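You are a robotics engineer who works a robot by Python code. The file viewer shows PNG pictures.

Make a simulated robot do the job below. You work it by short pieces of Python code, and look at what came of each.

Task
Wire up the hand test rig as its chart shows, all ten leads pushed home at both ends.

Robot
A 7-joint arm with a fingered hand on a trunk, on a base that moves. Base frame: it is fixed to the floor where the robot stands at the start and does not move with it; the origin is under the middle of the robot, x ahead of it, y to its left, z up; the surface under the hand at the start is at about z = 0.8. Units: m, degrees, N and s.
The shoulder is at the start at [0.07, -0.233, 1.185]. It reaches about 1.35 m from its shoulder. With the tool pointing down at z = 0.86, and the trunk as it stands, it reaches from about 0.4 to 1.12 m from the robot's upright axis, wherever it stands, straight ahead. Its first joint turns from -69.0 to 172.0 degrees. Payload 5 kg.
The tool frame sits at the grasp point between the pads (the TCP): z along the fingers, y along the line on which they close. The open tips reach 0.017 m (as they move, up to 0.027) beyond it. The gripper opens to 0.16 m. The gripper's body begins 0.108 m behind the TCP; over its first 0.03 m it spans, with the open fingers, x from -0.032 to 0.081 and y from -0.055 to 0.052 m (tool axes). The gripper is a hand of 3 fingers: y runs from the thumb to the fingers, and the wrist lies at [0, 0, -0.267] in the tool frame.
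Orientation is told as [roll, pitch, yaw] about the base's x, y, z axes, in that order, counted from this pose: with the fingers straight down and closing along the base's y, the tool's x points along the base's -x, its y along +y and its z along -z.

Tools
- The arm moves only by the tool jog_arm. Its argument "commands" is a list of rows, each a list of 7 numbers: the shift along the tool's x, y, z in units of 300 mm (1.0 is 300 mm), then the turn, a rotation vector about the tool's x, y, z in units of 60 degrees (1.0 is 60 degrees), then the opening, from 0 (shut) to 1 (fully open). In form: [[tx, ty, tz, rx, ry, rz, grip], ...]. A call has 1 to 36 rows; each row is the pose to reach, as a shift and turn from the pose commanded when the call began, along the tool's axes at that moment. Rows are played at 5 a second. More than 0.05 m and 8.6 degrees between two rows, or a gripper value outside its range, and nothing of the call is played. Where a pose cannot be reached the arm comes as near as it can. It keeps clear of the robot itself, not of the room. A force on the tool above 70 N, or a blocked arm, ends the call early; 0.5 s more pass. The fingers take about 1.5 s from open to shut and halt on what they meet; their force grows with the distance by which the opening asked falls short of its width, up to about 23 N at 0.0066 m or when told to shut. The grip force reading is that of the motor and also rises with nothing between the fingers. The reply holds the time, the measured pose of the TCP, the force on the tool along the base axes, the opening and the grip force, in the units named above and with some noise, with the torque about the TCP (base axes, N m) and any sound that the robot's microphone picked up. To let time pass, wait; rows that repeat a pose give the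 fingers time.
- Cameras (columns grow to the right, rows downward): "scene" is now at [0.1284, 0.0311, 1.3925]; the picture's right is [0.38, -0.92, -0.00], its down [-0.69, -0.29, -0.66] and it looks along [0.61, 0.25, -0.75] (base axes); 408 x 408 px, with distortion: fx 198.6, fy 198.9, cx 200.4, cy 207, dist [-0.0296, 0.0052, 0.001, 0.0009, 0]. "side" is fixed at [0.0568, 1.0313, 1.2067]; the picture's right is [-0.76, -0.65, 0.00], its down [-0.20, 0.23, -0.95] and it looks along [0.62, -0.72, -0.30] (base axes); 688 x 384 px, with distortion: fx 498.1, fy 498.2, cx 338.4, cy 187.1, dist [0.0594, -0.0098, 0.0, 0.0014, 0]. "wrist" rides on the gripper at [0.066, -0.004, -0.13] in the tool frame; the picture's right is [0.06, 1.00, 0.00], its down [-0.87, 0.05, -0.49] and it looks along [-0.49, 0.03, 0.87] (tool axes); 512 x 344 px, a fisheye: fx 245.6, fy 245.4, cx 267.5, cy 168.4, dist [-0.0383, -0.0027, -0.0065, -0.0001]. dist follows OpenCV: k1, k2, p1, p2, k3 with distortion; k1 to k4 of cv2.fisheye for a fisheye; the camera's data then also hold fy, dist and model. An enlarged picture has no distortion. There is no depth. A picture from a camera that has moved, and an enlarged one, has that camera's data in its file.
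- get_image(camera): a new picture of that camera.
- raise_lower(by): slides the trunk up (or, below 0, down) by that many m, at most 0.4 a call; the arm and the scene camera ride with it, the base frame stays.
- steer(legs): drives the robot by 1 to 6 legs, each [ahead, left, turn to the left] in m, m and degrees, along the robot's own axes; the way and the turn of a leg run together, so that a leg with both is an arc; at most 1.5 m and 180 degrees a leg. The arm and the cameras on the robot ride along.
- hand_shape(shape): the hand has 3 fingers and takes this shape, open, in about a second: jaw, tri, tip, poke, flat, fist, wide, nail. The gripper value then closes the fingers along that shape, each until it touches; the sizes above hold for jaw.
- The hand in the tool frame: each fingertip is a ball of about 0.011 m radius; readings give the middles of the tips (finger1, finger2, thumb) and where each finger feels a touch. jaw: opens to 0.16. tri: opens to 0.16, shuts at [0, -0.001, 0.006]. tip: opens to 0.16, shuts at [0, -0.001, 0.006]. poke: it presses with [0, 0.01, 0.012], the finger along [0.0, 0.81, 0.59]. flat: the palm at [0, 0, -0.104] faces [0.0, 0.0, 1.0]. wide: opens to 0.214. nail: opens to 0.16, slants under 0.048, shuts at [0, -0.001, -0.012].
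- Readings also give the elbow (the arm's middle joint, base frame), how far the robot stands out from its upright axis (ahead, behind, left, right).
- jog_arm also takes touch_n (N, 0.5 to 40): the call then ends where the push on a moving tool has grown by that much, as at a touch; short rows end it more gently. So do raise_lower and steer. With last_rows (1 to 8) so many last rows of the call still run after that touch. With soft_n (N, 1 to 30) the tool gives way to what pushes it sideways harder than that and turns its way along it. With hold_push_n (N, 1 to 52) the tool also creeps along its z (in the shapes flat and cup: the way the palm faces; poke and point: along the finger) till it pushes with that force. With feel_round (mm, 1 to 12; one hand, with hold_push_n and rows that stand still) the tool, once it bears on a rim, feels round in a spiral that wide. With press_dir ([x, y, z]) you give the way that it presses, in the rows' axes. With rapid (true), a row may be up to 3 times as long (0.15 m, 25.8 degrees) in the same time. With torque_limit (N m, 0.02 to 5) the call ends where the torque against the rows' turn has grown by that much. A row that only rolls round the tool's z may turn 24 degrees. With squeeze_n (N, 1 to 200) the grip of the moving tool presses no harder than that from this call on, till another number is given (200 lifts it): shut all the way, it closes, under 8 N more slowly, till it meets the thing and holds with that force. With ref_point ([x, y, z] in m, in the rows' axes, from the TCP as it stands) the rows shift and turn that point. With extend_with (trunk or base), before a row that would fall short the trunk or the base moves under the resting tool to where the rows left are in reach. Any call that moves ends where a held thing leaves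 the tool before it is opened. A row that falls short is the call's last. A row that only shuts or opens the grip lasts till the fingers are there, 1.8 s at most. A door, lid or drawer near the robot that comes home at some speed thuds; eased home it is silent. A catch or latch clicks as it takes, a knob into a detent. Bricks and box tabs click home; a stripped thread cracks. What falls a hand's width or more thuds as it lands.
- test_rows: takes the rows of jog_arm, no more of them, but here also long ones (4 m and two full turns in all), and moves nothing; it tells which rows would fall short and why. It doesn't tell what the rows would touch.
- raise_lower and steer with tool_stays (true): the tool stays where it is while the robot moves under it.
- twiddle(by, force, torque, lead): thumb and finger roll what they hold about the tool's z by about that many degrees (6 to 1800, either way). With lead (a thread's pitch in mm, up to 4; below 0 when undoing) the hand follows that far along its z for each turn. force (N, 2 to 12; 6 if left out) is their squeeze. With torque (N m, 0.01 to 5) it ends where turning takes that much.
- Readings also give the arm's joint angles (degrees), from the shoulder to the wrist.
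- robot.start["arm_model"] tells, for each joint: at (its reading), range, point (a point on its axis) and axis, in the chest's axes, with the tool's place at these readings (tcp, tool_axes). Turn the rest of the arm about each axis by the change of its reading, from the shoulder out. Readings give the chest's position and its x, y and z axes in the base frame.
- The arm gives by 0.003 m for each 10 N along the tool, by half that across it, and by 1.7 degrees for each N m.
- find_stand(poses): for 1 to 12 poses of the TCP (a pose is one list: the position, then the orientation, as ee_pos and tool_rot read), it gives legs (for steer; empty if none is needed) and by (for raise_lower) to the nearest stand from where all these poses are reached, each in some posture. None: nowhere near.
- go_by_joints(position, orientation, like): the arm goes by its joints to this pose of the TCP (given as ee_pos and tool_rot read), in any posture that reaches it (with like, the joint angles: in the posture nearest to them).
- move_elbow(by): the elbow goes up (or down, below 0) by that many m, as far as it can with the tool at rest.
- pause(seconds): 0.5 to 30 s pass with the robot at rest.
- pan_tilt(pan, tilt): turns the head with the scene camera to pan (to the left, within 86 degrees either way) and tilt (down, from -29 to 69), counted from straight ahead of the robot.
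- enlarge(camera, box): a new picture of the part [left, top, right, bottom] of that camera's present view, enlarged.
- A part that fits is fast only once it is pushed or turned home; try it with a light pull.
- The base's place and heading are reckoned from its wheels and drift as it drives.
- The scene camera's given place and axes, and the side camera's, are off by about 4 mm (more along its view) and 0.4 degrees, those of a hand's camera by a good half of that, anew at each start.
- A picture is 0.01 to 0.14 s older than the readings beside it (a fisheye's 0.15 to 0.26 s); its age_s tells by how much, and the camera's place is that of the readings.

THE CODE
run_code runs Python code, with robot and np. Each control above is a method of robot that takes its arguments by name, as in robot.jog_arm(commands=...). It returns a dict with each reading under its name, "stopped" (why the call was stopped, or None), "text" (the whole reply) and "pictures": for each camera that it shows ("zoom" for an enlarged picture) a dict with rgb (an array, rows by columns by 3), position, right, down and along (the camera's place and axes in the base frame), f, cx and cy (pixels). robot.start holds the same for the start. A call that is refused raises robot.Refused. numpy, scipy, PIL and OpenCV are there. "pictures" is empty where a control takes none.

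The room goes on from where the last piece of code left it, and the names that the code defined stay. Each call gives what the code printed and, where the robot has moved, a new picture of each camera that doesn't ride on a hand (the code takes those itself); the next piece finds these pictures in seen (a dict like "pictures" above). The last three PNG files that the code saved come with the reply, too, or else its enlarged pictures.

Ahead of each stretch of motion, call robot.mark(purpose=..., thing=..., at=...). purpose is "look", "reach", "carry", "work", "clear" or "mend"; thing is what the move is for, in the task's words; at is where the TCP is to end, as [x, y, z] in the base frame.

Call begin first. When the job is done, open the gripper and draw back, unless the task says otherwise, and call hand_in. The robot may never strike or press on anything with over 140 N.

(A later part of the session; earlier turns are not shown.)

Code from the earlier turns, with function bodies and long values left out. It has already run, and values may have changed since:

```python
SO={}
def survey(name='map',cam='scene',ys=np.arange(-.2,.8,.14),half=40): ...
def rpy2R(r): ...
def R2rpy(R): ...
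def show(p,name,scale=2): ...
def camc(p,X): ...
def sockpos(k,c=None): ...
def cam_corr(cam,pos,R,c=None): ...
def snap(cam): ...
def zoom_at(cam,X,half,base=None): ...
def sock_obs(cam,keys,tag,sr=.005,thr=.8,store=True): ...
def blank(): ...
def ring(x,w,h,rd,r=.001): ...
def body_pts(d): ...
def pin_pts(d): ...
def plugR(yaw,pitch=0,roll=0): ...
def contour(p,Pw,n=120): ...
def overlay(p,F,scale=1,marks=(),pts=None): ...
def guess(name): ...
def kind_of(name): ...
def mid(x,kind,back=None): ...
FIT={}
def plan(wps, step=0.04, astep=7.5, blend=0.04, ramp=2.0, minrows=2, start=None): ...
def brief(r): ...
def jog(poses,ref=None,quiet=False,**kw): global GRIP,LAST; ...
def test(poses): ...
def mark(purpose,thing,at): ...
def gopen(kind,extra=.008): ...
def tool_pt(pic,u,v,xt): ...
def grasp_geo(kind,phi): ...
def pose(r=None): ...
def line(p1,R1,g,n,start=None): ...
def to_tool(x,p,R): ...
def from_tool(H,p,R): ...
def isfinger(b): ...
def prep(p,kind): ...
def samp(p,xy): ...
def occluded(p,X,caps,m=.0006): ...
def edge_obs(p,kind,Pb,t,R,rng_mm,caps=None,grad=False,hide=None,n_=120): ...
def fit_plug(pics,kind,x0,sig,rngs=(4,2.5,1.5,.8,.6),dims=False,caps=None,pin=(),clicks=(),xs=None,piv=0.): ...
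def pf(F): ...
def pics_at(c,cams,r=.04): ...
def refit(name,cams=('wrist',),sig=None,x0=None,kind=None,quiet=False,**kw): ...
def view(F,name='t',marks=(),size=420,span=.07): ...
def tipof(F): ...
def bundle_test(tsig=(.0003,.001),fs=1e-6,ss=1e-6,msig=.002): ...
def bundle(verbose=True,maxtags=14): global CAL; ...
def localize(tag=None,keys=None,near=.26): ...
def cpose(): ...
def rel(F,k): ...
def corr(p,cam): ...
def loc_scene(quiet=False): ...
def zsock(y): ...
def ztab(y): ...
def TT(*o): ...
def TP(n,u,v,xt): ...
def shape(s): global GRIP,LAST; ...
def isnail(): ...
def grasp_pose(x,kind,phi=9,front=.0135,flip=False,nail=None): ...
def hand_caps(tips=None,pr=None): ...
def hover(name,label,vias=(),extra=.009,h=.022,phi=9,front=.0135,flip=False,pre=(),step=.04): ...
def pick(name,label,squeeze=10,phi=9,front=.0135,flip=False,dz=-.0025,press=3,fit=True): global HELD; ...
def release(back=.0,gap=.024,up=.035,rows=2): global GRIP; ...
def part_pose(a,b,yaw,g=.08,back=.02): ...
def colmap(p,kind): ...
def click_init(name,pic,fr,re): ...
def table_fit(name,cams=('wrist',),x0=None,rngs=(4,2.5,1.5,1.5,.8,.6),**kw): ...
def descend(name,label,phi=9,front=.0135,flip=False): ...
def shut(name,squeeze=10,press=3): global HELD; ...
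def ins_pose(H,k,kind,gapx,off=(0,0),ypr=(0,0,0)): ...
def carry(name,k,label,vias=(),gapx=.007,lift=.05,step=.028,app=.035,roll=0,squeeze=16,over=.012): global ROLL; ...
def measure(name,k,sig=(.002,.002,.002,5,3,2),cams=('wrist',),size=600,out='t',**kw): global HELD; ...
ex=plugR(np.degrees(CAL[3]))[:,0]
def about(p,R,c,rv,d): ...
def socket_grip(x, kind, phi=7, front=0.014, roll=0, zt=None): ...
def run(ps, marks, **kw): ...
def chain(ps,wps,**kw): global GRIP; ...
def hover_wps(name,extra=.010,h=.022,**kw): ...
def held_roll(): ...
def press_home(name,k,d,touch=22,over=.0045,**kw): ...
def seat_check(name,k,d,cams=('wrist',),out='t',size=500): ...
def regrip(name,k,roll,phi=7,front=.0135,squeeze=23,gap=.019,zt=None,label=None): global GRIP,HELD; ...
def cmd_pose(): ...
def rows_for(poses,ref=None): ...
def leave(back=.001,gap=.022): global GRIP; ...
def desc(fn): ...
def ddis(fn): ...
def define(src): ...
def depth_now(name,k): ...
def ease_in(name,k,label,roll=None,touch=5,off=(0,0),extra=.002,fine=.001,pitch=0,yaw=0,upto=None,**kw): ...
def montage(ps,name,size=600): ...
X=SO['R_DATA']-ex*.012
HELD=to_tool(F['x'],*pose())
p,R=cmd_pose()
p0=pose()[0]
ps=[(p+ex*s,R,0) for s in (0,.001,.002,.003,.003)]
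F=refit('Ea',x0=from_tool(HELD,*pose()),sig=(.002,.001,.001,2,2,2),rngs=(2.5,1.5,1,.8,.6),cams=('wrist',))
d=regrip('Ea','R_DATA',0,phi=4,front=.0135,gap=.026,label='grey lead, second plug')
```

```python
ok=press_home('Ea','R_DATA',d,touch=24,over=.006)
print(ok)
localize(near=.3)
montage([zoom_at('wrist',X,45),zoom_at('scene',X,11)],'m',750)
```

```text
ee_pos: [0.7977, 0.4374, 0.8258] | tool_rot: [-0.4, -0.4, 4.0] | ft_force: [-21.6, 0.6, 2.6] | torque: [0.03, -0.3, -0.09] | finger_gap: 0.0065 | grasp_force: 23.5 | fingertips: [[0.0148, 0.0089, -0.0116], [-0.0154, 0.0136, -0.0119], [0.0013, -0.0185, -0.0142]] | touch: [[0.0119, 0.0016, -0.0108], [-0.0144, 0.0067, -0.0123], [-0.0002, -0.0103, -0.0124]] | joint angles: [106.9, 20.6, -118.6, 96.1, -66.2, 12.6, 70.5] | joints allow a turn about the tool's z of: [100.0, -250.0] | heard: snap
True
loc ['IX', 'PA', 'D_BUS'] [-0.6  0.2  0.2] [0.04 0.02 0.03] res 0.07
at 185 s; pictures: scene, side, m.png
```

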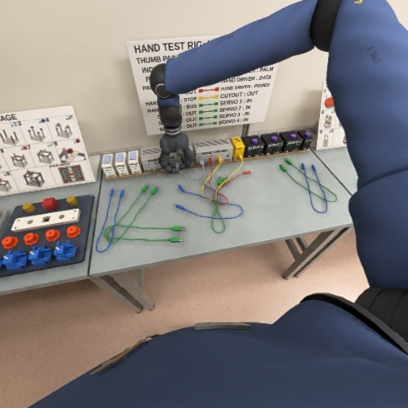

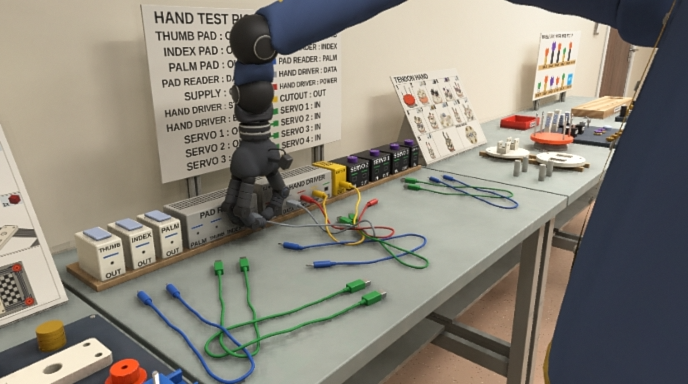

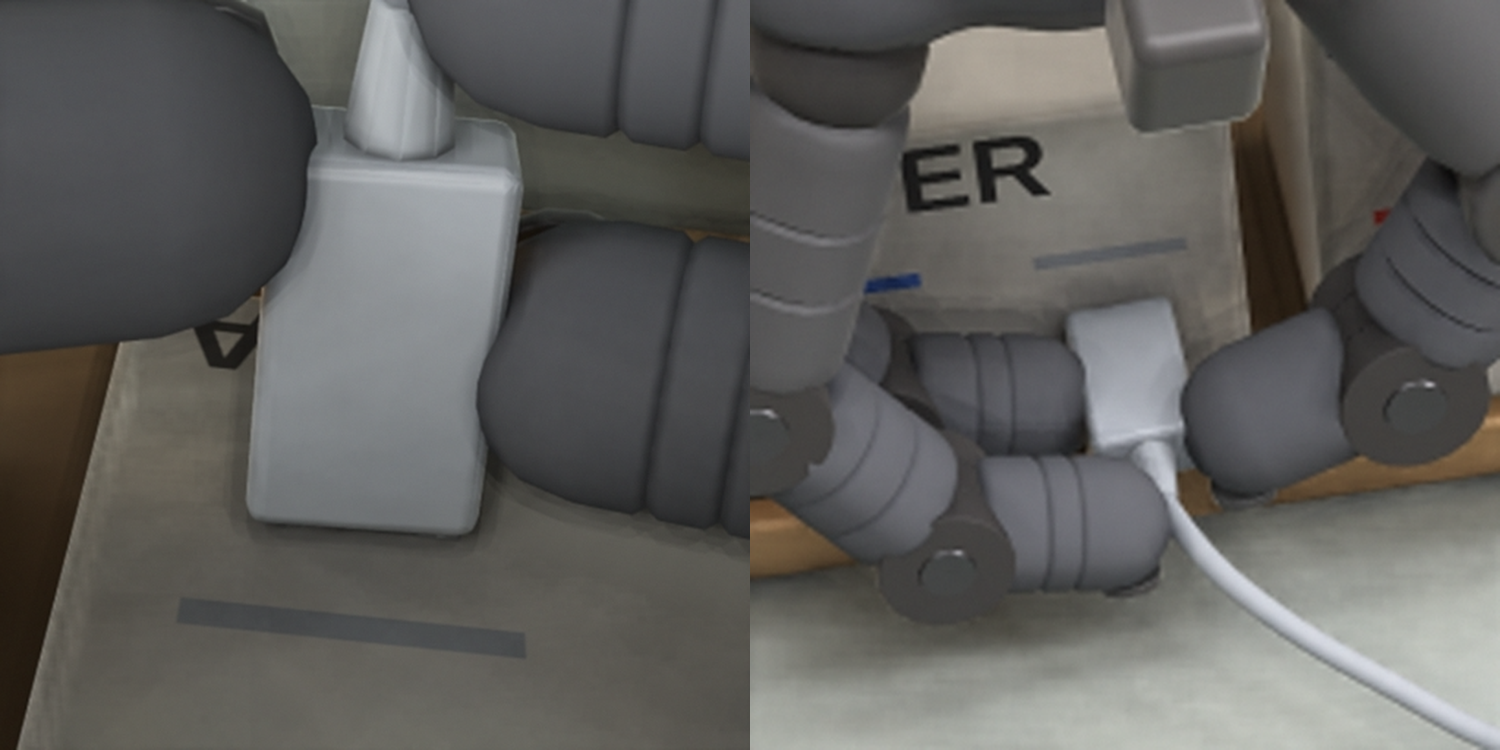

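```python
survey(ys=np.arange(-.15,.8,.14))
b=snap('scene'); pz=zoom_at('scene',np.array([.68,.22,.80]),26,base=b); show(pz,'k',2.5)
pz2=zoom_at('side',np.array([.68,.22,.80]),50); show(pz2,'k2',1.6)
```

```text
at 185 s; pictures: map.png, k.png, k2.png
```

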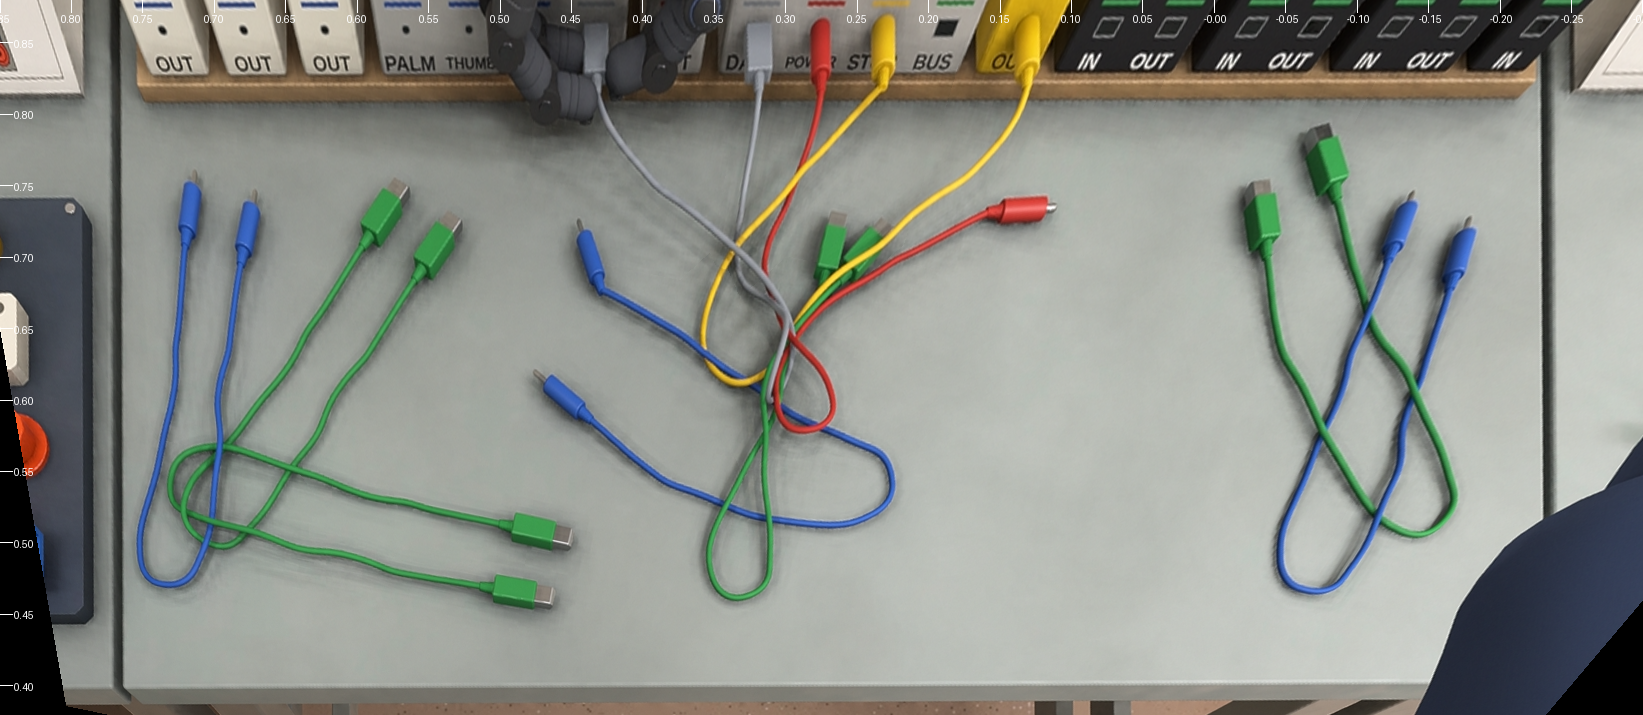

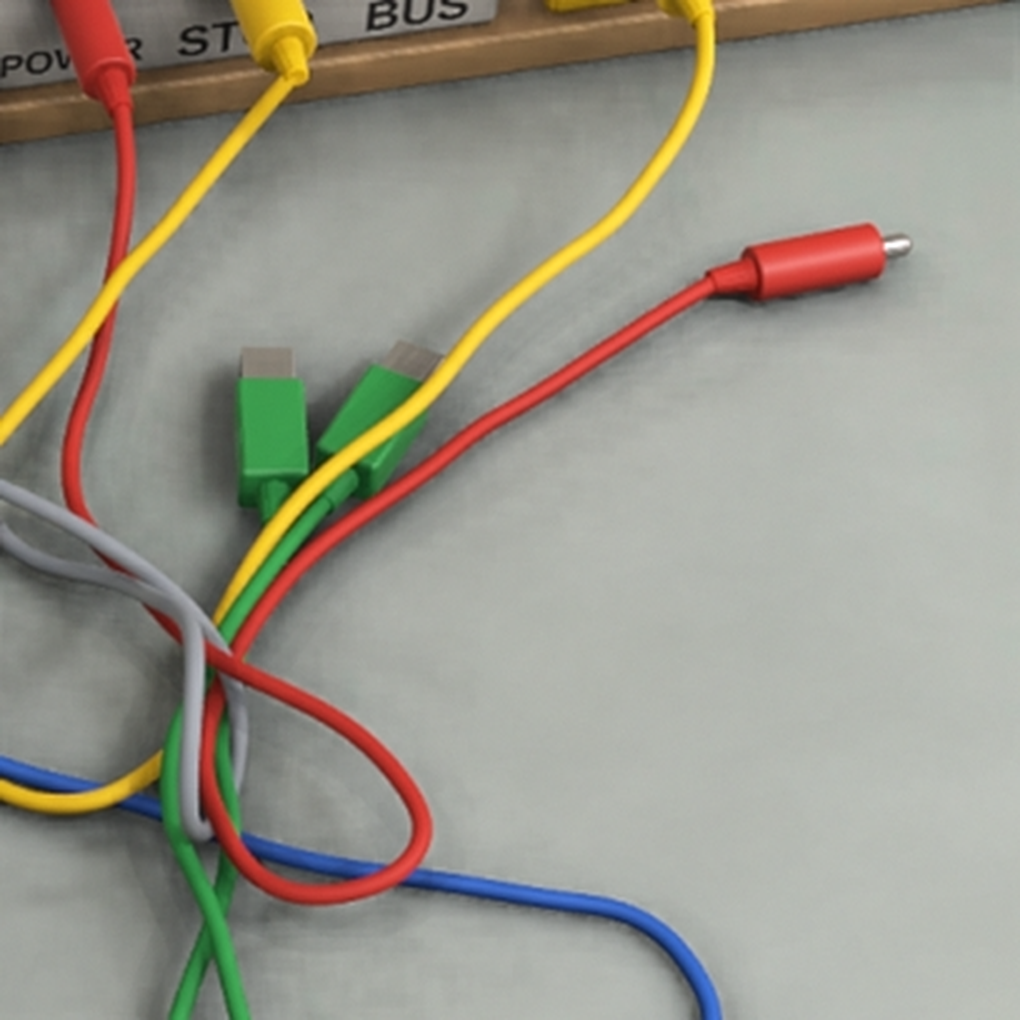

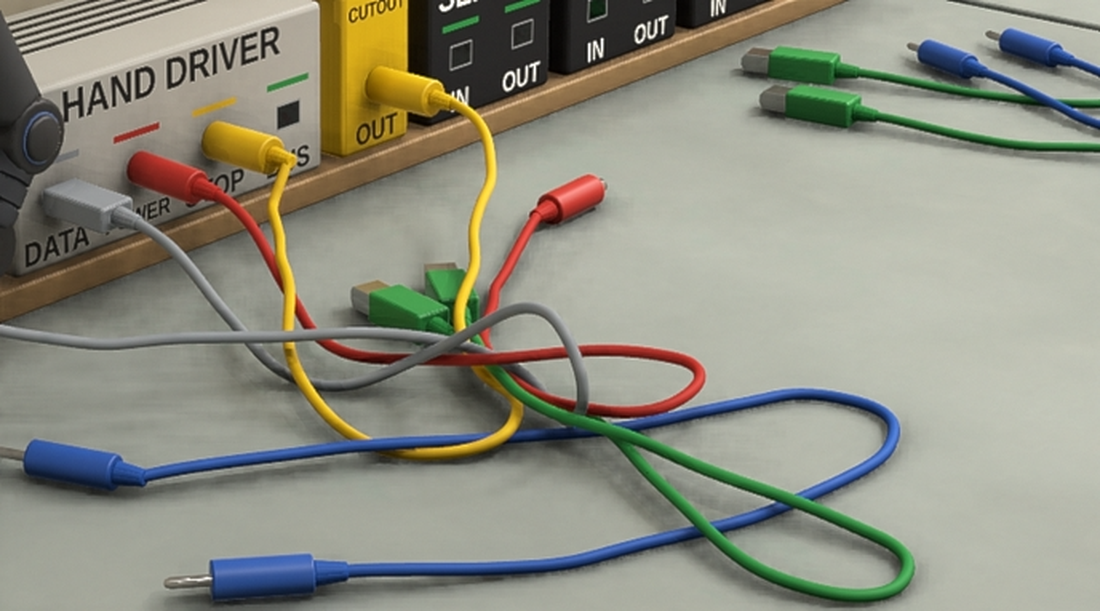

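```python
loc_scene()
pz=zoom_at('scene',np.array([.68,.22,.80]),26); show(pz,'k',2.5)
print(click_init('Ra','k',(878,250),(752,272)))
F=table_fit('Ra',cams=('scene','side')); view(F,'t',size=500)
ddis('leave'); ddis('hover_wps'); ddis('grasp_pose'); ddis('descend'); ddis('chain'); ddis('hand_caps')
```

```text
scene loc 13 [-0.  -0.3  0.1] [ 0.02 -0.01  0.01] res 0.3
[  0.7354   0.1182   0.8051 -87.9906   0.       0.    ]
Ra x [0.7389 0.1172 0.8051] ypr [-86.   0.  -0.] sd [0.17 0.15 0.12 0.38 0.1  0.2 ] n [(0, 0, 112), (1, 0, 109)] rms 0.23 dims [30.2 13.1 13.1] pl 8.9
leave : pose call:0 unpack_sequence:2 store_fast_store_fast:p, R gap 0.16 op/ store_fast_load_fast:g, g store_global:GRIP p ex back op* op- =>p1 load_fast_load_fast:p, R g 0.7 op* build_tuple:3 load_fast_load_fast:p1, R g build_tuple:3 load_fast_load_fast:p1, R g build_tuple:3 build_list:3 load_fast_load_fast:p1, R build_tuple:3 return_value:
hover_wps : grasp_pose FIT name [] 'x' [] kind_of name call:1 build_tuple:2 build_map:0 kw dict_merge:1 call_function_ex:1 unpack_sequence:3 store_fast_store_fast:pg, Rg store_fast_load_fast:gap, gap extra op+ 0.16 op/ =>g pg 0 0 h 0.02 op+ build_list:3 op+ load_fast_load_fast:Rg, g build_tuple:3 pg 0 0 h build_list:3 op+ load_fast_load_fast:Rg, g build_tuple:3 build_list:2 pg build_tuple:2 return_value:
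grasp_pose : nail pop_jump_if_not_none:to L1 isnail call:0 jump_forward:to L2 nail =>nail grasp_geo load_fast_load_fast:kind, phi call:2 unpack_sequence:2 store_fast_store_fast:dy, a mid load_fast_load_fast:x, kind load_fast_load_fast:front, a 2 op/ op+ call:3 =>c ztab c 1 [] call:1 nail to_bool: pop_jump_if_false:to L3 0 jump_forward:to L4 0.0188 op+ c 2 store_subscr: flip to_bool: pop_jump_if_false:to L5 rpy2R 0 0 x 3 [] 180 op+ phi op- build_list:3 call:1 jump_forward:to L6 rpy2R 0 0 x 3 [] phi op+ build_list:3 call:1 =>R load_fast_load_fast:c, R flip to_bool: pop_jump_if_false:to L7 0.0075 jump_forward:to L8 -0.0075 -0.0005 0 build_list:3 op@ op- load_fast_load_fast:R, dy 0.022 op- build_tuple:3 return_value:
descend : kind_of name call:1 =>k grasp_pose FIT name [] 'x' [] load_fast_load_fast:k, phi load_fast_load_fast:front, flip call:5 unpack_sequence:3 store_fast_store_fast:pg, Rg =>gap GRIP =>g mark 'reach' load_fast_load_fast:label, pg call:3 pop_top: line pg build_list:0 (0, 0, 0.013) list_extend:1 op+ load_fast_load_fast:Rg, g 2 call:4 (0.008, 0.004, 0.001, -0.0015, get_iter: load_fast_and_clear:z swap:2 build_list:0 swap:2 get_iter: for_iter:to L2 store_fast_load_fast:z, pg 0 0 z build_list:3 op+ load_fast_load_fast:Rg, g build_tuple:3 list_append:2 jump_backward:to L1 end_for: pop_top: swap:2 =>z op+ =>ps jog ps True 3 ('quiet', 'touch_n') call_kw:3 =>r pose call:0 unpack_sequence:2 store_fast_store_fast:p, R print 'down' np .round|self load_fast_load_fast:p, pg op- 1000.0 op* 1 call:2 r 'ft_force' [] r .get|self 'touch' call:1 r 'stopped' [] None is_op:1 call:5 pop_top: FIT name [] 'x' [] .copy|self call:0 store_fast_load_fast:x0, p 2 [] isnail call:0 to_bool: pop_jump_if_false:to L3 0.0002 jump_forward:to L4 0.019 op- DIM k [] 'h' [] 2 op/ op+ x0 2 store_subscr: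 0 x0 4 None store_slice: x0 return_value: swap:2 pop_top: swap:2 =>z reraise:0
chain : GRIP =>g0 ps to_bool: pop_jump_if_false:to L1 ps -1 [] 2 [] store_global:GRIP plan wps build_tuple:1 'start' ps to_bool: pop_jump_if_false:to L2 ps -1 [] None 2 binary_slice: jump_forward:to L3 None build_map:1 kw dict_merge:1 call_function_ex:1 store_fast_load_fast:out, g0 store_global:GRIP load_fast_load_fast:ps, out op+ return_value:
hand_caps : pr copy:1 to_bool: pop_jump_if_true:to L1 pop_top: pose call:0 unpack_sequence:2 store_fast_store_fast:p, R np .array|self tips pop_jump_if_none:to L2 tips jump_forward:to L3 LAST 'fingertips' [] call:1 =>T_ build_list:0 =>C T_ get_iter: for_iter:to L13 =>t np .sign|self t 1 [] call:1 store_fast_load_fast:s, t =>a t 2 [] -0.004 compare_op:bool(<) pop_jump_if_false:to L7 load_fast_load_fast:t, s 0 compare_op:bool(>) pop_jump_if_false:to L5 build_list:0 (0, 0.023, -0.009) list_extend:1 jump_forward:to L6 build_list:0 (0, -0.025, -0.005) list_extend:1 op+ store_fast_load_fast:b, b 0 s 0.02 op* -0.035 build_list:3 op+ store_fast_load_fast:c, c 0 s unary_negative: 0.025 op* -0.05 build_list:3 op+ =>e jump_forward:to L12 load_fast_load_fast:t, s 0 compare_op:bool(>) pop_jump_if_false:to L8 build_list:0 (0, 0.0186, -0.017) list_extend:1 jump_forward:to L9 build_list:0 (0, -0.0144, -0.021) list_extend:1 op+ store_fast_load_fast:b, b s 0 compare_op:bool(>) pop_jump_if_false:to L10 build_list:0 (0, 0.018, -0.037) list_extend:1 jump_forward:to L11 build_list:0 (0, -0.027, -0.032) list_extend:1 op+ store_fast_load_fast:c, c 0 s unary_negative: 0.005 op* -0.05 build_list:3 op+ =>e load_fast_load_fast:C, p load_fast_load_fast:R, a op@ op+ load_fast_load_fast:p, R b op@ op+ 0.011 build_tuple:3 load_fast_load_fast:p, R b op@ op+ load_fast_load_fast:p, R c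 op@ op+ 0.013 build_tuple:3 load_fast_load_fast:p, R c op@ op+ load_fast_load_fast:p, R e op@ op+ 0.0145 build_tuple:3 build_list:3 op+= =>C jump_backward:to L4 end_for: pop_top: C return_value:
at 185 s; pictures: k.png, t.png
```

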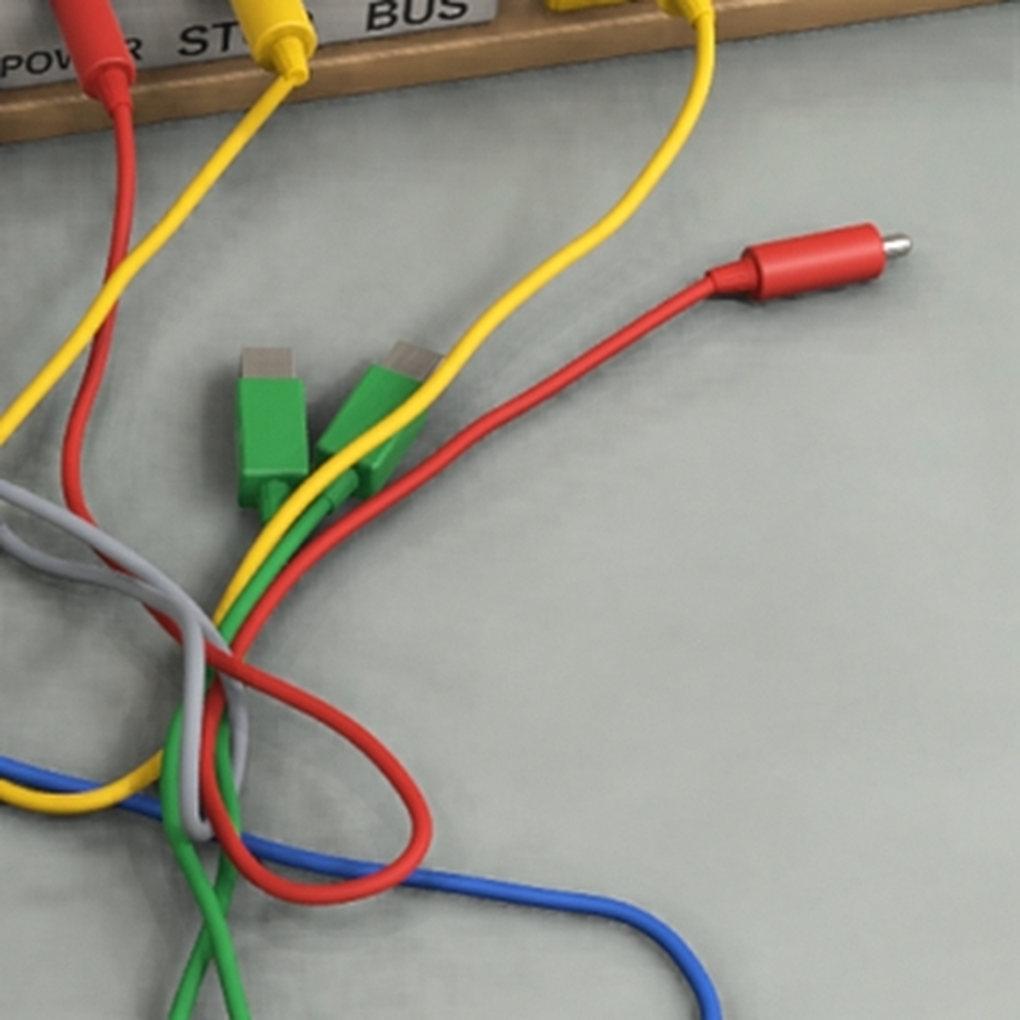

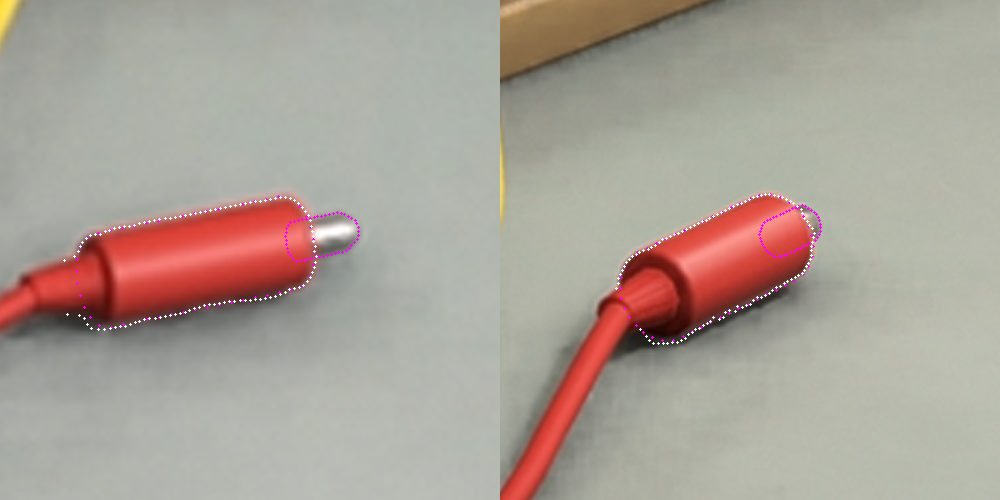

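```python
ps,p1,R1=leave(back=.003,gap=.027)
Rk=rpy2R([0,0,-72]); g=.11/.16
pk=np.array([.7595,.137,0])-Rk@[.015,.066,0]; pk[2]=ztab(.13)+.0205
ps=chain(ps,[(p1+[-.004,0,.035],R1,.027/.16),(p1+[-.035,-.03,.085],R1,.3),(pk+[0,.06,.09],rpy2R([0,0,-60]),.6),(pk+[0,0,.05],Rk,g),(pk,Rk,g)],blend=.03)
n1=len(ps)
pe=pk+np.array([-.97,-.24,0])*.058
ps=chain(ps,[(pe,Rk,g)],step=.014,ramp=1.5)
n2=len(ps)
print(len(ps),test(ps) if len(ps)<=36 else (test(ps[:36]))); print(pk,pe)
```

```text
26 every row is in reach
fingertips at the last pose, as now bent (base frame): [[0.648, 0.105, 0.833], [0.662, 0.078, 0.833], [0.627, 0.082, 0.835]]
[0.7014 0.1023 0.8191] [0.6451 0.0884 0.8191]
at 185 s; pictures: scene, side
```

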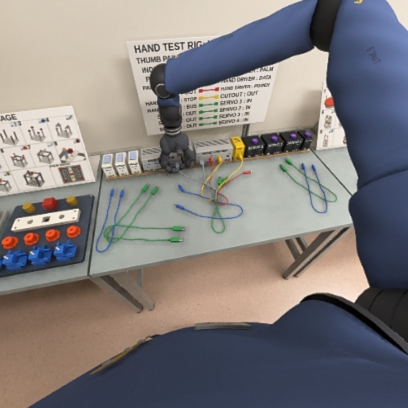

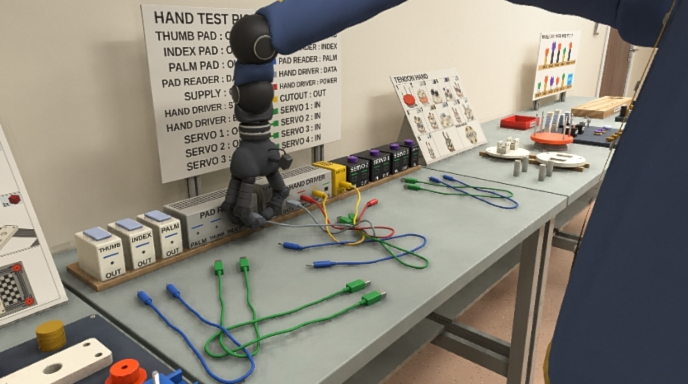

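```python
ph=np.array([.686,.121,ztab(.12)+.028]); Rh=rpy2R([0,0,-64])
ps=chain(ps,[(pe+[.008,.003,.018],Rk,g*.95),(ph+[0,0,.008],Rh,.05/.16),(ph,Rh,.026/.16)],step=.02,blend=.01)
ps+=[ps[-1]]*2
r=run(ps,{0:('clear','grey lead, second plug',p1+[-.035,-.03,.085]),7:('reach','red lead, second plug',pk),n1:('work','red lead, second plug: rake it clear of the yellow plug',pe),n2:('reach','red lead, second plug',ph)})
show(snap('wrist'),'w',2)
```

```text
at [0.6847, 0.1212, 0.8296] [0.0, 0.0, -64.1] [1.0, -0.6, -0.4] [113.6, 53.8, -125.4, 114.0, -70.0, 5.9, 121.3] [[0.0151, 0.0241, -0.0117], [-0.0157, 0.0224, -0.0117], [0.0002, -0.0265, -0.0137]]
at 195 s; pictures: scene, side, w.png
```

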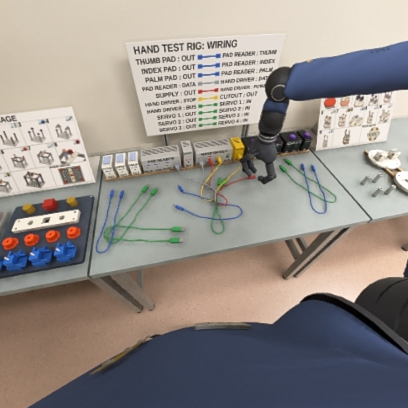

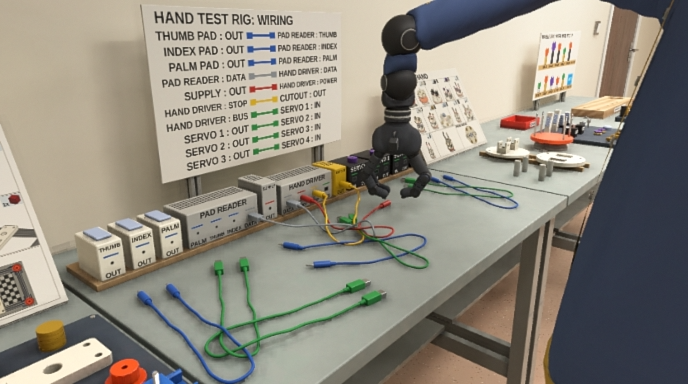

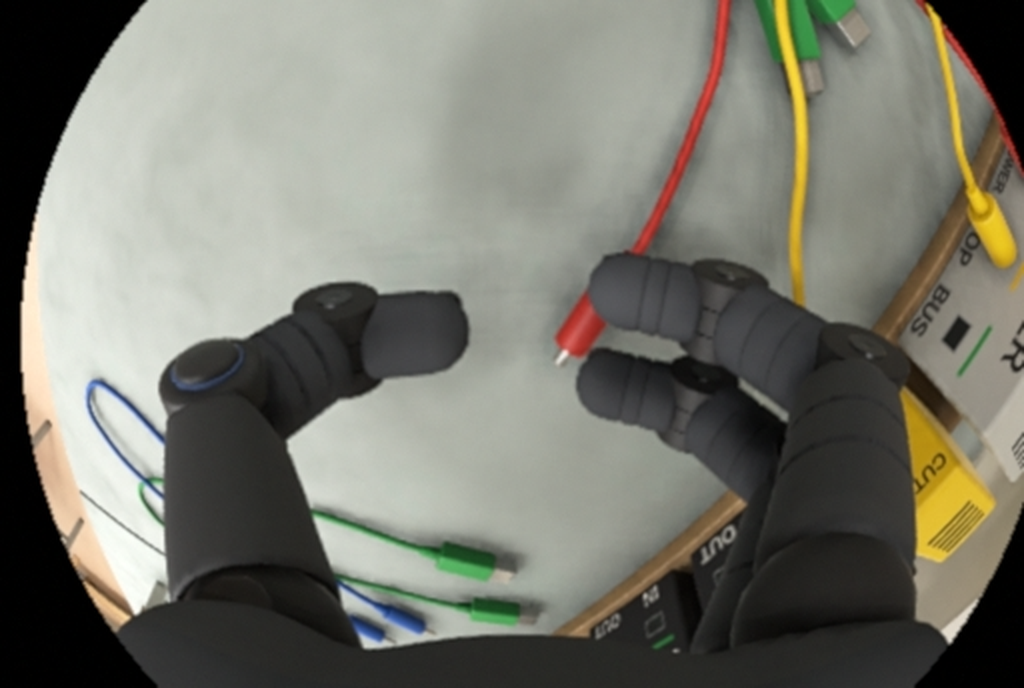

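```python
localize(near=.35)
show(snap('wrist'),'w',2)
print(click_init('Ra','w',(568,350),(600,300)))
F=table_fit('Ra',cams=('wrist','side')); F=table_fit('Ra',cams=('wrist','side')); view(F,'t',size=500)
define('''
def seg_dist(a,b,c,d,n=12):
    A=a+np.linspace(0,1,n)[:,None]*(b-a); B=c+np.linspace(0,1,n)[:,None]*(d-c)
    return np.linalg.norm(A[:,None]-B[None],axis=2).min()
def nail_tips(gap): return [[.015,gap/2+.011,-.012],[-.015,gap/2+.010,-.012],[0,-gap/2-.0135,-.0137]]
def clear_of(p,R,tips,keys=None):
    C=hand_caps(tips,(p,R)); out={}
    for k in (keys or PLUGGED):
        out[k]=round(1e3*min(min(seg_dist(a,b,SO[k],SO[k]-ex*.028)-r-.0075,seg_dist(a,b,SO[k]-ex*.028,SO[k]-ex*.042)-r-.004) for a,b,r in C),1)
    return {k:v for k,v in out.items() if v<30}
''')
for phi in (9,15,20):
    pg,Rg,gap=grasp_pose(F['x'],'r',phi=phi); print(phi,pg,gap,clear_of(pg,Rg,nail_tips(.022)))
```

```text
loc ['D_BUS', 'S1I'] [ 0.2 -1.4 -0.6] [-0.09  0.03 -0.01] res 0.05
[  0.7052   0.1014   0.8051 -88.1218   0.       0.    ]
Ra x [0.7052 0.1014 0.8051] ypr [-88.1   0.    0. ] sd [6.  6.  0.2 8.  0.1 0.2] n [] rms 9.00 dims [30.2 13.  13. ] pl 8.9
Ra x [0.7052 0.1014 0.8051] ypr [-88.1   0.    0. ] sd [6.  6.  0.2 8.  0.1 0.2] n [] rms 9.00 dims [30.2 13.  13. ] pl 8.9
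9 [0.7037 0.1273 0.7986] 0.00965119652943542 {'CUT': np.float64(7.5)}
15 [0.703  0.1255 0.7986] 0.008774359964342043 {'CUT': np.float64(9.6)}
20 [0.7024 0.1239 0.7986] 0.008305370047398949 {'CUT': np.float64(8.0)}
at 201 s; pictures: w.png, t.png
```

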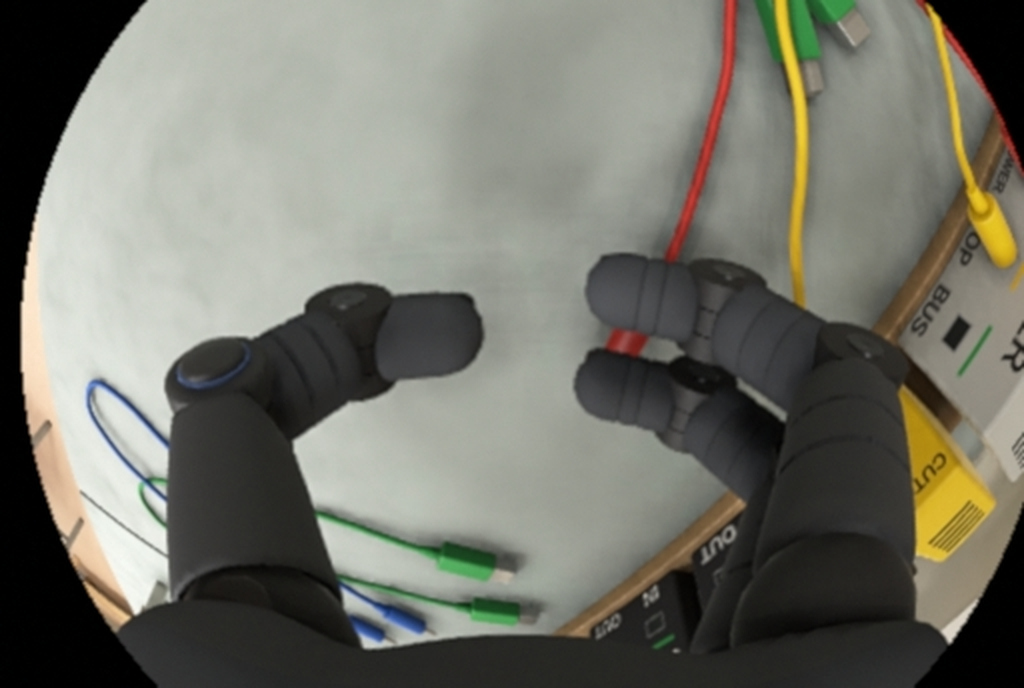

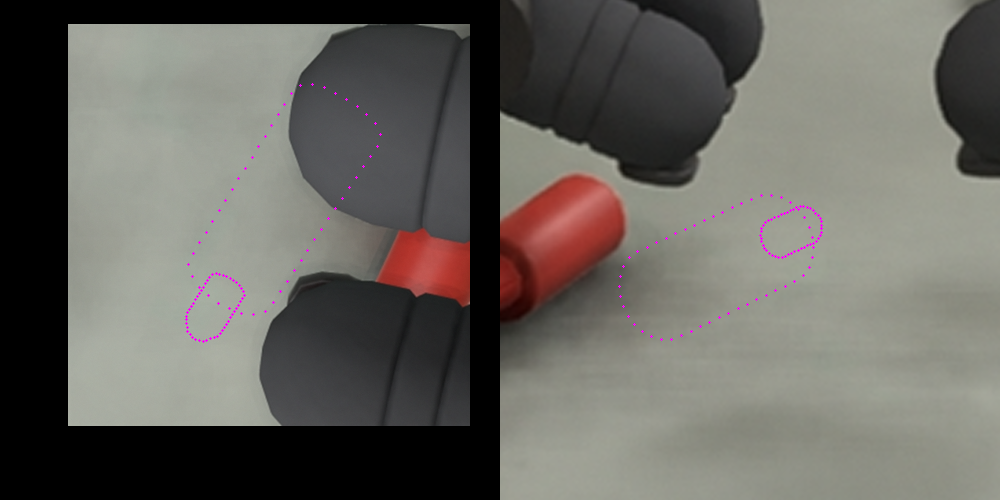

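```python
loc_scene()
pz=zoom_at('side',np.array([.73,.13,.81]),40); show(pz,'k',1.5)
pz=zoom_at('scene',np.array([.73,.13,.81]),18); show(pz,'k2',2)
FIT['Ra']['x']=np.array([.726,.105,.8051,-84,0,0])
F=table_fit('Ra',cams=('wrist','side','scene'),rngs=(6,4,2.5,1.5,.8,.6)); view(F,'t',size=500)
```

```text
scene loc 11 [-0.1 -0.4  0.1] [ 0.01 -0.01  0.02] res 0.22
Ra x [0.726  0.105  0.8051] ypr [-84.   0.   0.] sd [6.  6.  0.2 8.  0.1 0.2] n [] rms 9.00 dims [30.2 13.  13. ] pl 8.9
at 206 s; pictures: k.png, k2.png, t.png
```

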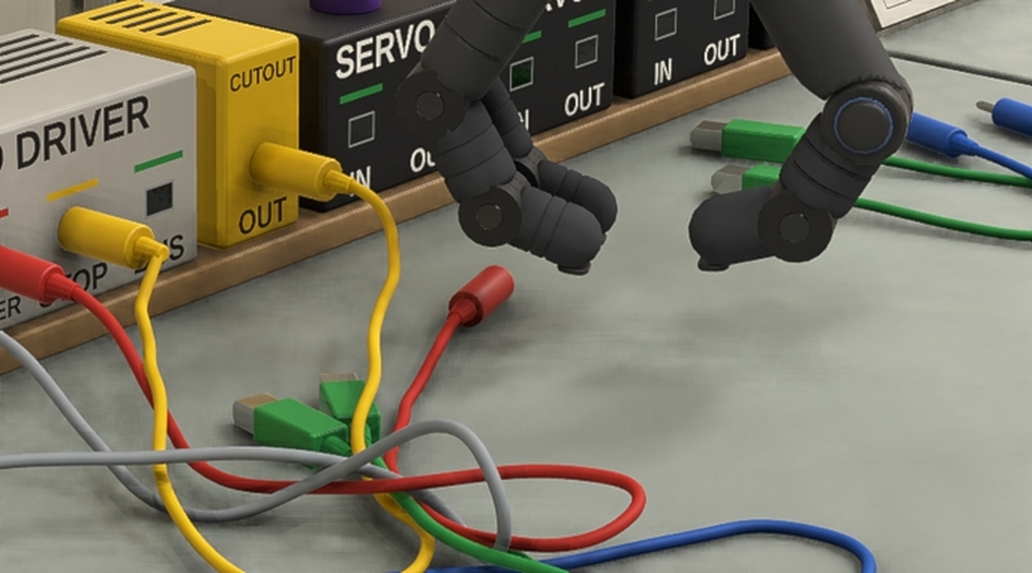

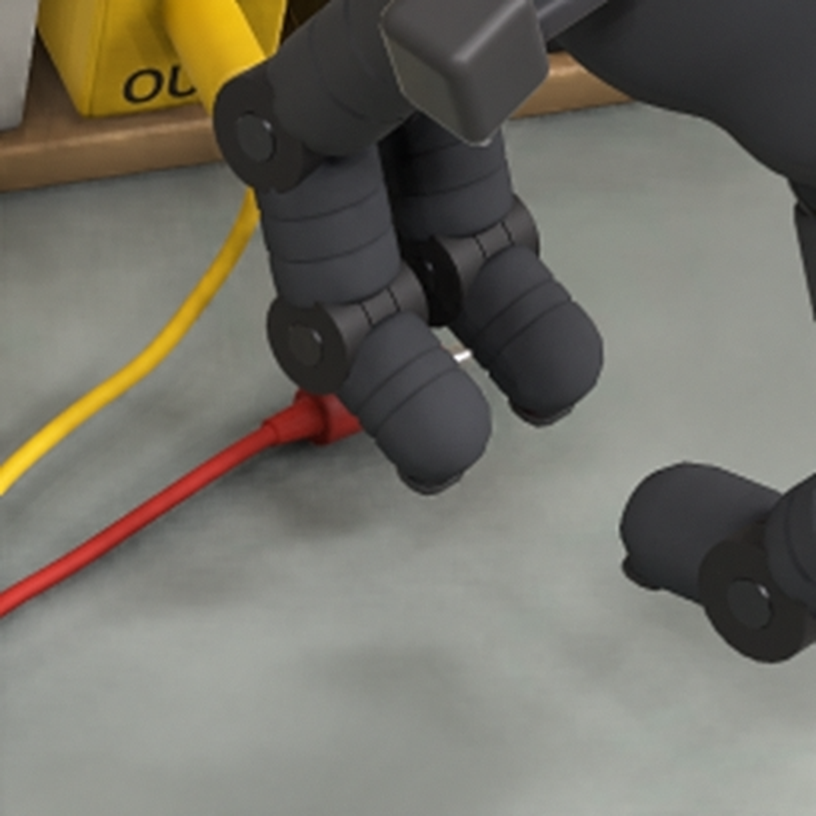

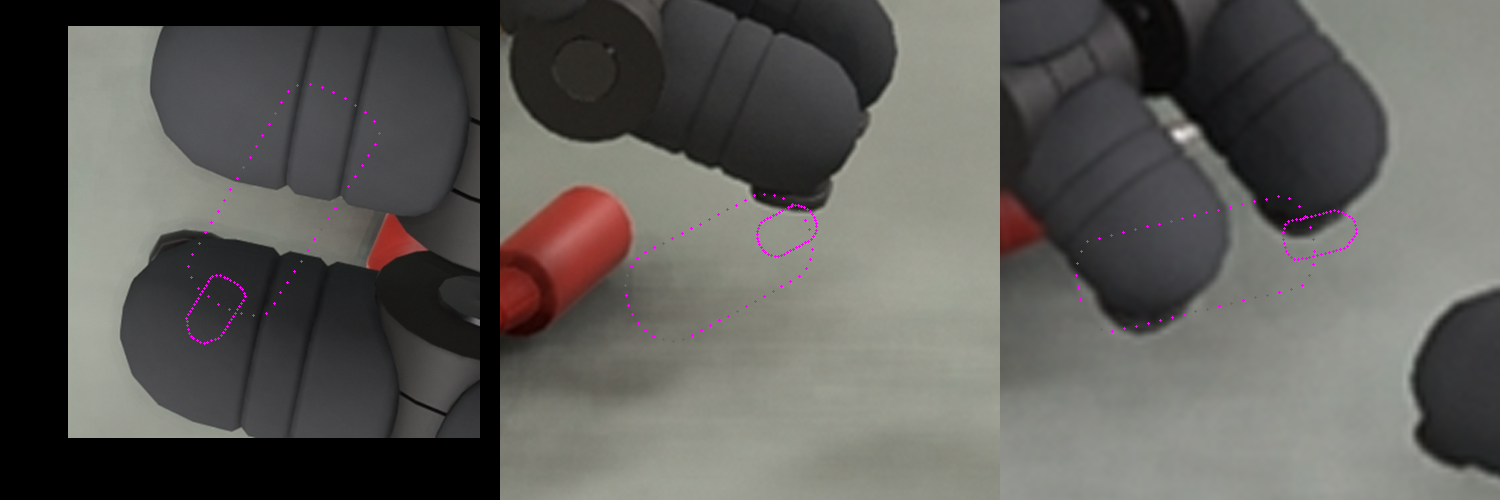

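```python
pz=zoom_at('side',np.array([.73,.13,.81]),40); show(pz,'k',1.5)
print(click_init('Ra','k',(497,283),(466,308)))
F=table_fit('Ra',cams=('side',),rngs=(6,4,2.5,1.5,.8,.6)); 
F=table_fit('Ra',cams=('side','scene','wrist')); view(F,'t',size=500)
```

```text
[  0.7401   0.1252   0.8051 -74.4663   0.       0.    ]
Ra x [0.7488 0.1196 0.8051] ypr [-73.1   0.    0. ] sd [0.36 0.48 0.2  0.26 0.09 0.2 ] n [(0, 0, 111)] rms 0.66 dims [30.2 13.  13. ] pl 8.9
Ra x [0.7489 0.1194 0.8051] ypr [-73.1   0.    0. ] sd [0.22 0.29 0.13 0.24 0.09 0.2 ] n [(0, 0, 111), (1, 0, 26), (2, 0, 7)] rms 0.40 dims [30.2 13.  13. ] pl 8.9
at 208 s; pictures: k.png, t.png
```

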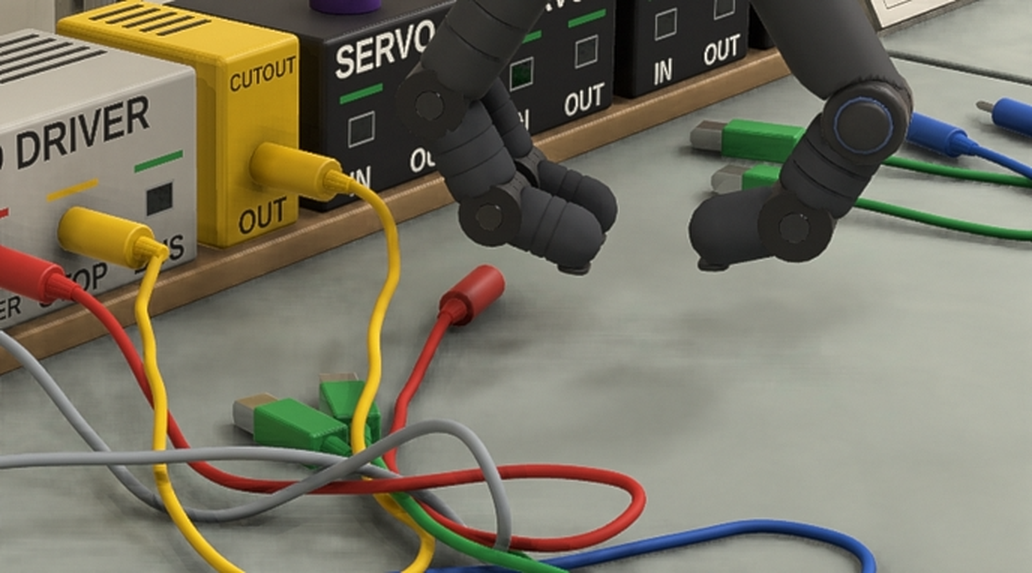

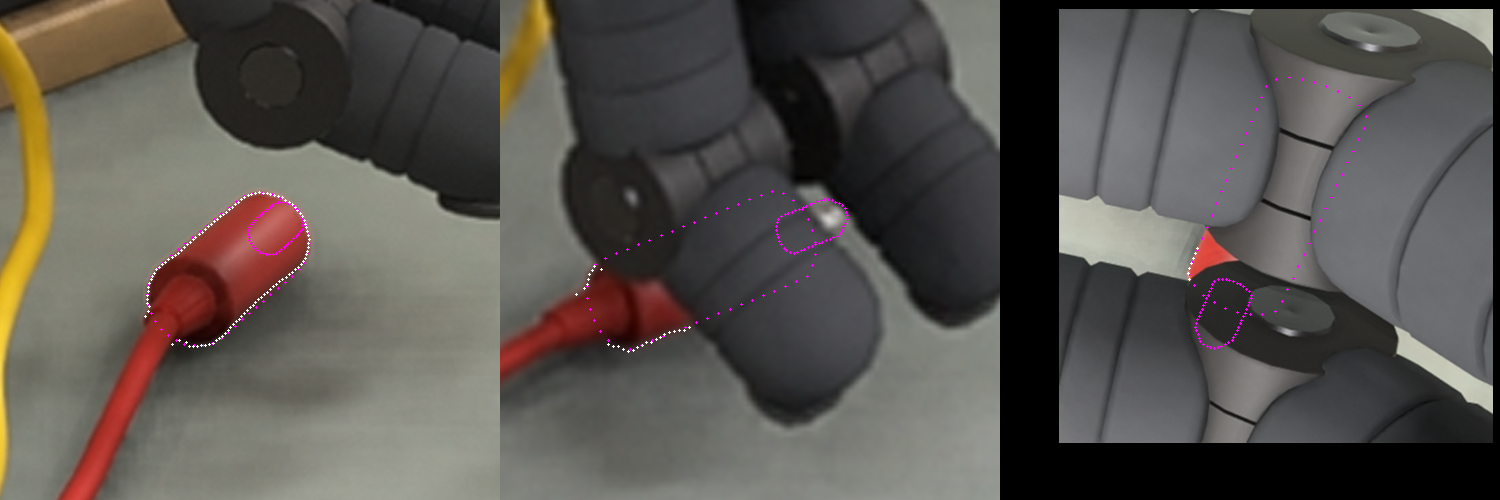

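```python
define('''
def pray(pic,u,v):
    Q=PICS[pic]; s=Q['scale']; return ray(Q,(u+.5)/s-.5,(v+.5)/s-.5)
def tri_curve(pa,A,pb,B):
    B=np.array(B,float); Bs=np.vstack([B[i]+(B[i+1]-B[i])*t for i in range(len(B)-1) for t in np.linspace(0,1,25)]); out=[]
    for a in A:
        o1,d1=pray(pa,*a); best=None
        for b in Bs:
            o2,d2=pray(pb,*b); t=np.linalg.lstsq(np.c_[d1,-d2],o2-o1,rcond=None)[0]; e=np.linalg.norm(o1+d1*t[0]-o2-d2*t[1])
            if best is None or e<best[0]: best=(e,o1+d1*t[0])
        out.append(np.r_[best[1],best[0]])
    return np.array(out)
''')
print(tri_curve('k',[(383,205),(394,245),(385,300),(375,350)],'k2',[(255,150),(250,205),(215,275),(160,345),(80,400),(0,485)]))
F=table_fit('Ra',cams=('side','scene','wrist')); blank()
```

```text
[[0.7659 0.1557 0.8379 0.0001]
 [0.7492 0.1707 0.8313 0.    ]
 [0.7239 0.2068 0.8276 0.0001]
 [0.72   0.2164 0.8143 0.0025]]
Ra x [0.7488 0.1195 0.8051] ypr [-73.1   0.    0. ] sd [0.22 0.3  0.13 0.24 0.09 0.2 ] n [(0, 0, 111), (1, 0, 24), (2, 0, 7)] rms 0.37 dims [30.2 13.  13. ] pl 8.9
at 208 s; pictures: z.png
```

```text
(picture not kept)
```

```python
zt=ztab(.13); Rk=rpy2R([0,0,-85])
def tcp_for(nf,gap,R,z): 
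    q=np.array([nf[0],nf[1],0.])-R@[.015,gap/2+.011,0]; q[2]=z; return q
n0=np.array([.7655,.138]); n1_=n0+.078*np.array([-.98,-.2])
p,R=pose(); pk=tcp_for(n0,.14,Rk,zt+.0205)
ps=plan([(p+[0,-.001,.016],rpy2R([0,0,-72]),.07/.16),(pk+[0,0,.03],Rk,.14/.16)],step=.012,astep=6,blend=.005)
ps+=[ps[-1]]
ps=chain(ps,[(pk,Rk,.14/.16)],step=.012,ramp=1.5); a=len(ps)
for t in (.1,.27,.46,.65,.84,1):
    gap=.14-.05*t; ps.append((tcp_for(n0+(n1_-n0)*t,gap,Rk,zt+.0205),Rk,gap/.16))
b=len(ps); pc=np.array([.682,.131,zt+.0012]); Rc=rpy2R([0,0,-82]); pe=ps[-1][0]
ps+=[(pe+(pc-pe)*[.35,.35,0]+[0,0,.003],Rk,.07/.16),(pe+(pc-pe)*[.8,.8,0]+[0,0,.003],Rc,.05/.16),(pc+[0,0,.021],Rc,.044/.16),(pc+[0,0,.014],Rc,.044/.16),(pc+[0,0,.005],Rc,.044/.16),(pc,Rc,.044/.16),(pc,Rc,.044/.16),(pc,Rc,.044/.16)]
print(len(ps),test(ps)); 
for q in ps: print(q[0],round(R2rpy(q[1])[2]),round(q[2]*.16,3))
```

```text
28 every row is in reach
fingertips at the last pose, as now bent (base frame): [[0.702, 0.151, 0.813], [0.706, 0.121, 0.813], [0.656, 0.129, 0.814]]
[0.6858 0.1185 0.8287] -65 0.031
[0.6858 0.1181 0.8339] -68 0.045
[0.6858 0.1177 0.8407] -71 0.064
[0.6858 0.1173 0.8441] -74 0.083
[0.6859 0.1168 0.8458] -78 0.102
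[0.686  0.1164 0.8474] -82 0.121
[0.6861 0.1161 0.8487] -84 0.135
[0.6861 0.116  0.8491] -85 0.14
[0.6861 0.116  0.8491] -85 0.14
[0.6861 0.116  0.8462] -85 0.14
[0.6861 0.116  0.8383] -85 0.14
[0.6861 0.116  0.8298] -85 0.14
[0.6861 0.116  0.8219] -85 0.14
[0.6861 0.116  0.8191] -85 0.14
[0.681  0.1147 0.8191] -85 0.135
[0.6722 0.1124 0.8191] -85 0.127
[0.6624 0.1098 0.8191] -85 0.117
[0.6526 0.1073 0.8191] -85 0.108
[0.6428 0.1047 0.8191] -85 0.098
[0.6346 0.1026 0.8191] -85 0.09
[0.6512 0.1125 0.8221] -85 0.07
[0.6725 0.1253 0.8221] -82 0.05
[0.682  0.131  0.8208] -82 0.044
[0.682  0.131  0.8138] -82 0.044
[0.682  0.131  0.8048] -82 0.044
[0.682  0.131  0.7998] -82 0.044
[0.682  0.131  0.7998] -82 0.044
[0.682  0.131  0.7998] -82 0.044
at 208 s; pictures: scene, side
```

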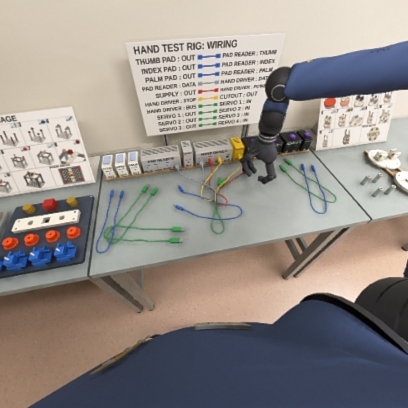

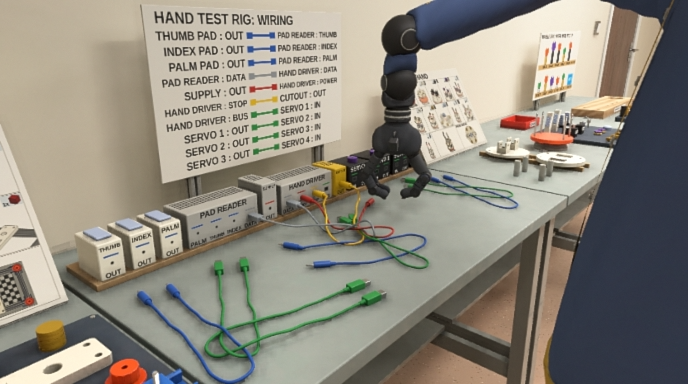

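```python
r=run(ps,{0:('mend','red lead, second plug: rake it clear of the yellow plug',pe),b:('reach','red lead, second plug',pc)})
print(r['ft_force'],r.get('touch'))
show(snap('wrist'),'w',2)
```

```text
at [0.6823, 0.1332, 0.8008] [-0.1, -0.5, -82.1] [-0.3, 0.4, 1.1] [111.1, 52.5, -125.1, 114.0, -68.9, 3.9, 140.7] [[0.0147, 0.0323, -0.012], [-0.0147, 0.0321, -0.0118], [0.0005, -0.0339, -0.013]]
[-0.3, 0.4, 1.1] None
at 214 s; pictures: scene, side, w.png
```

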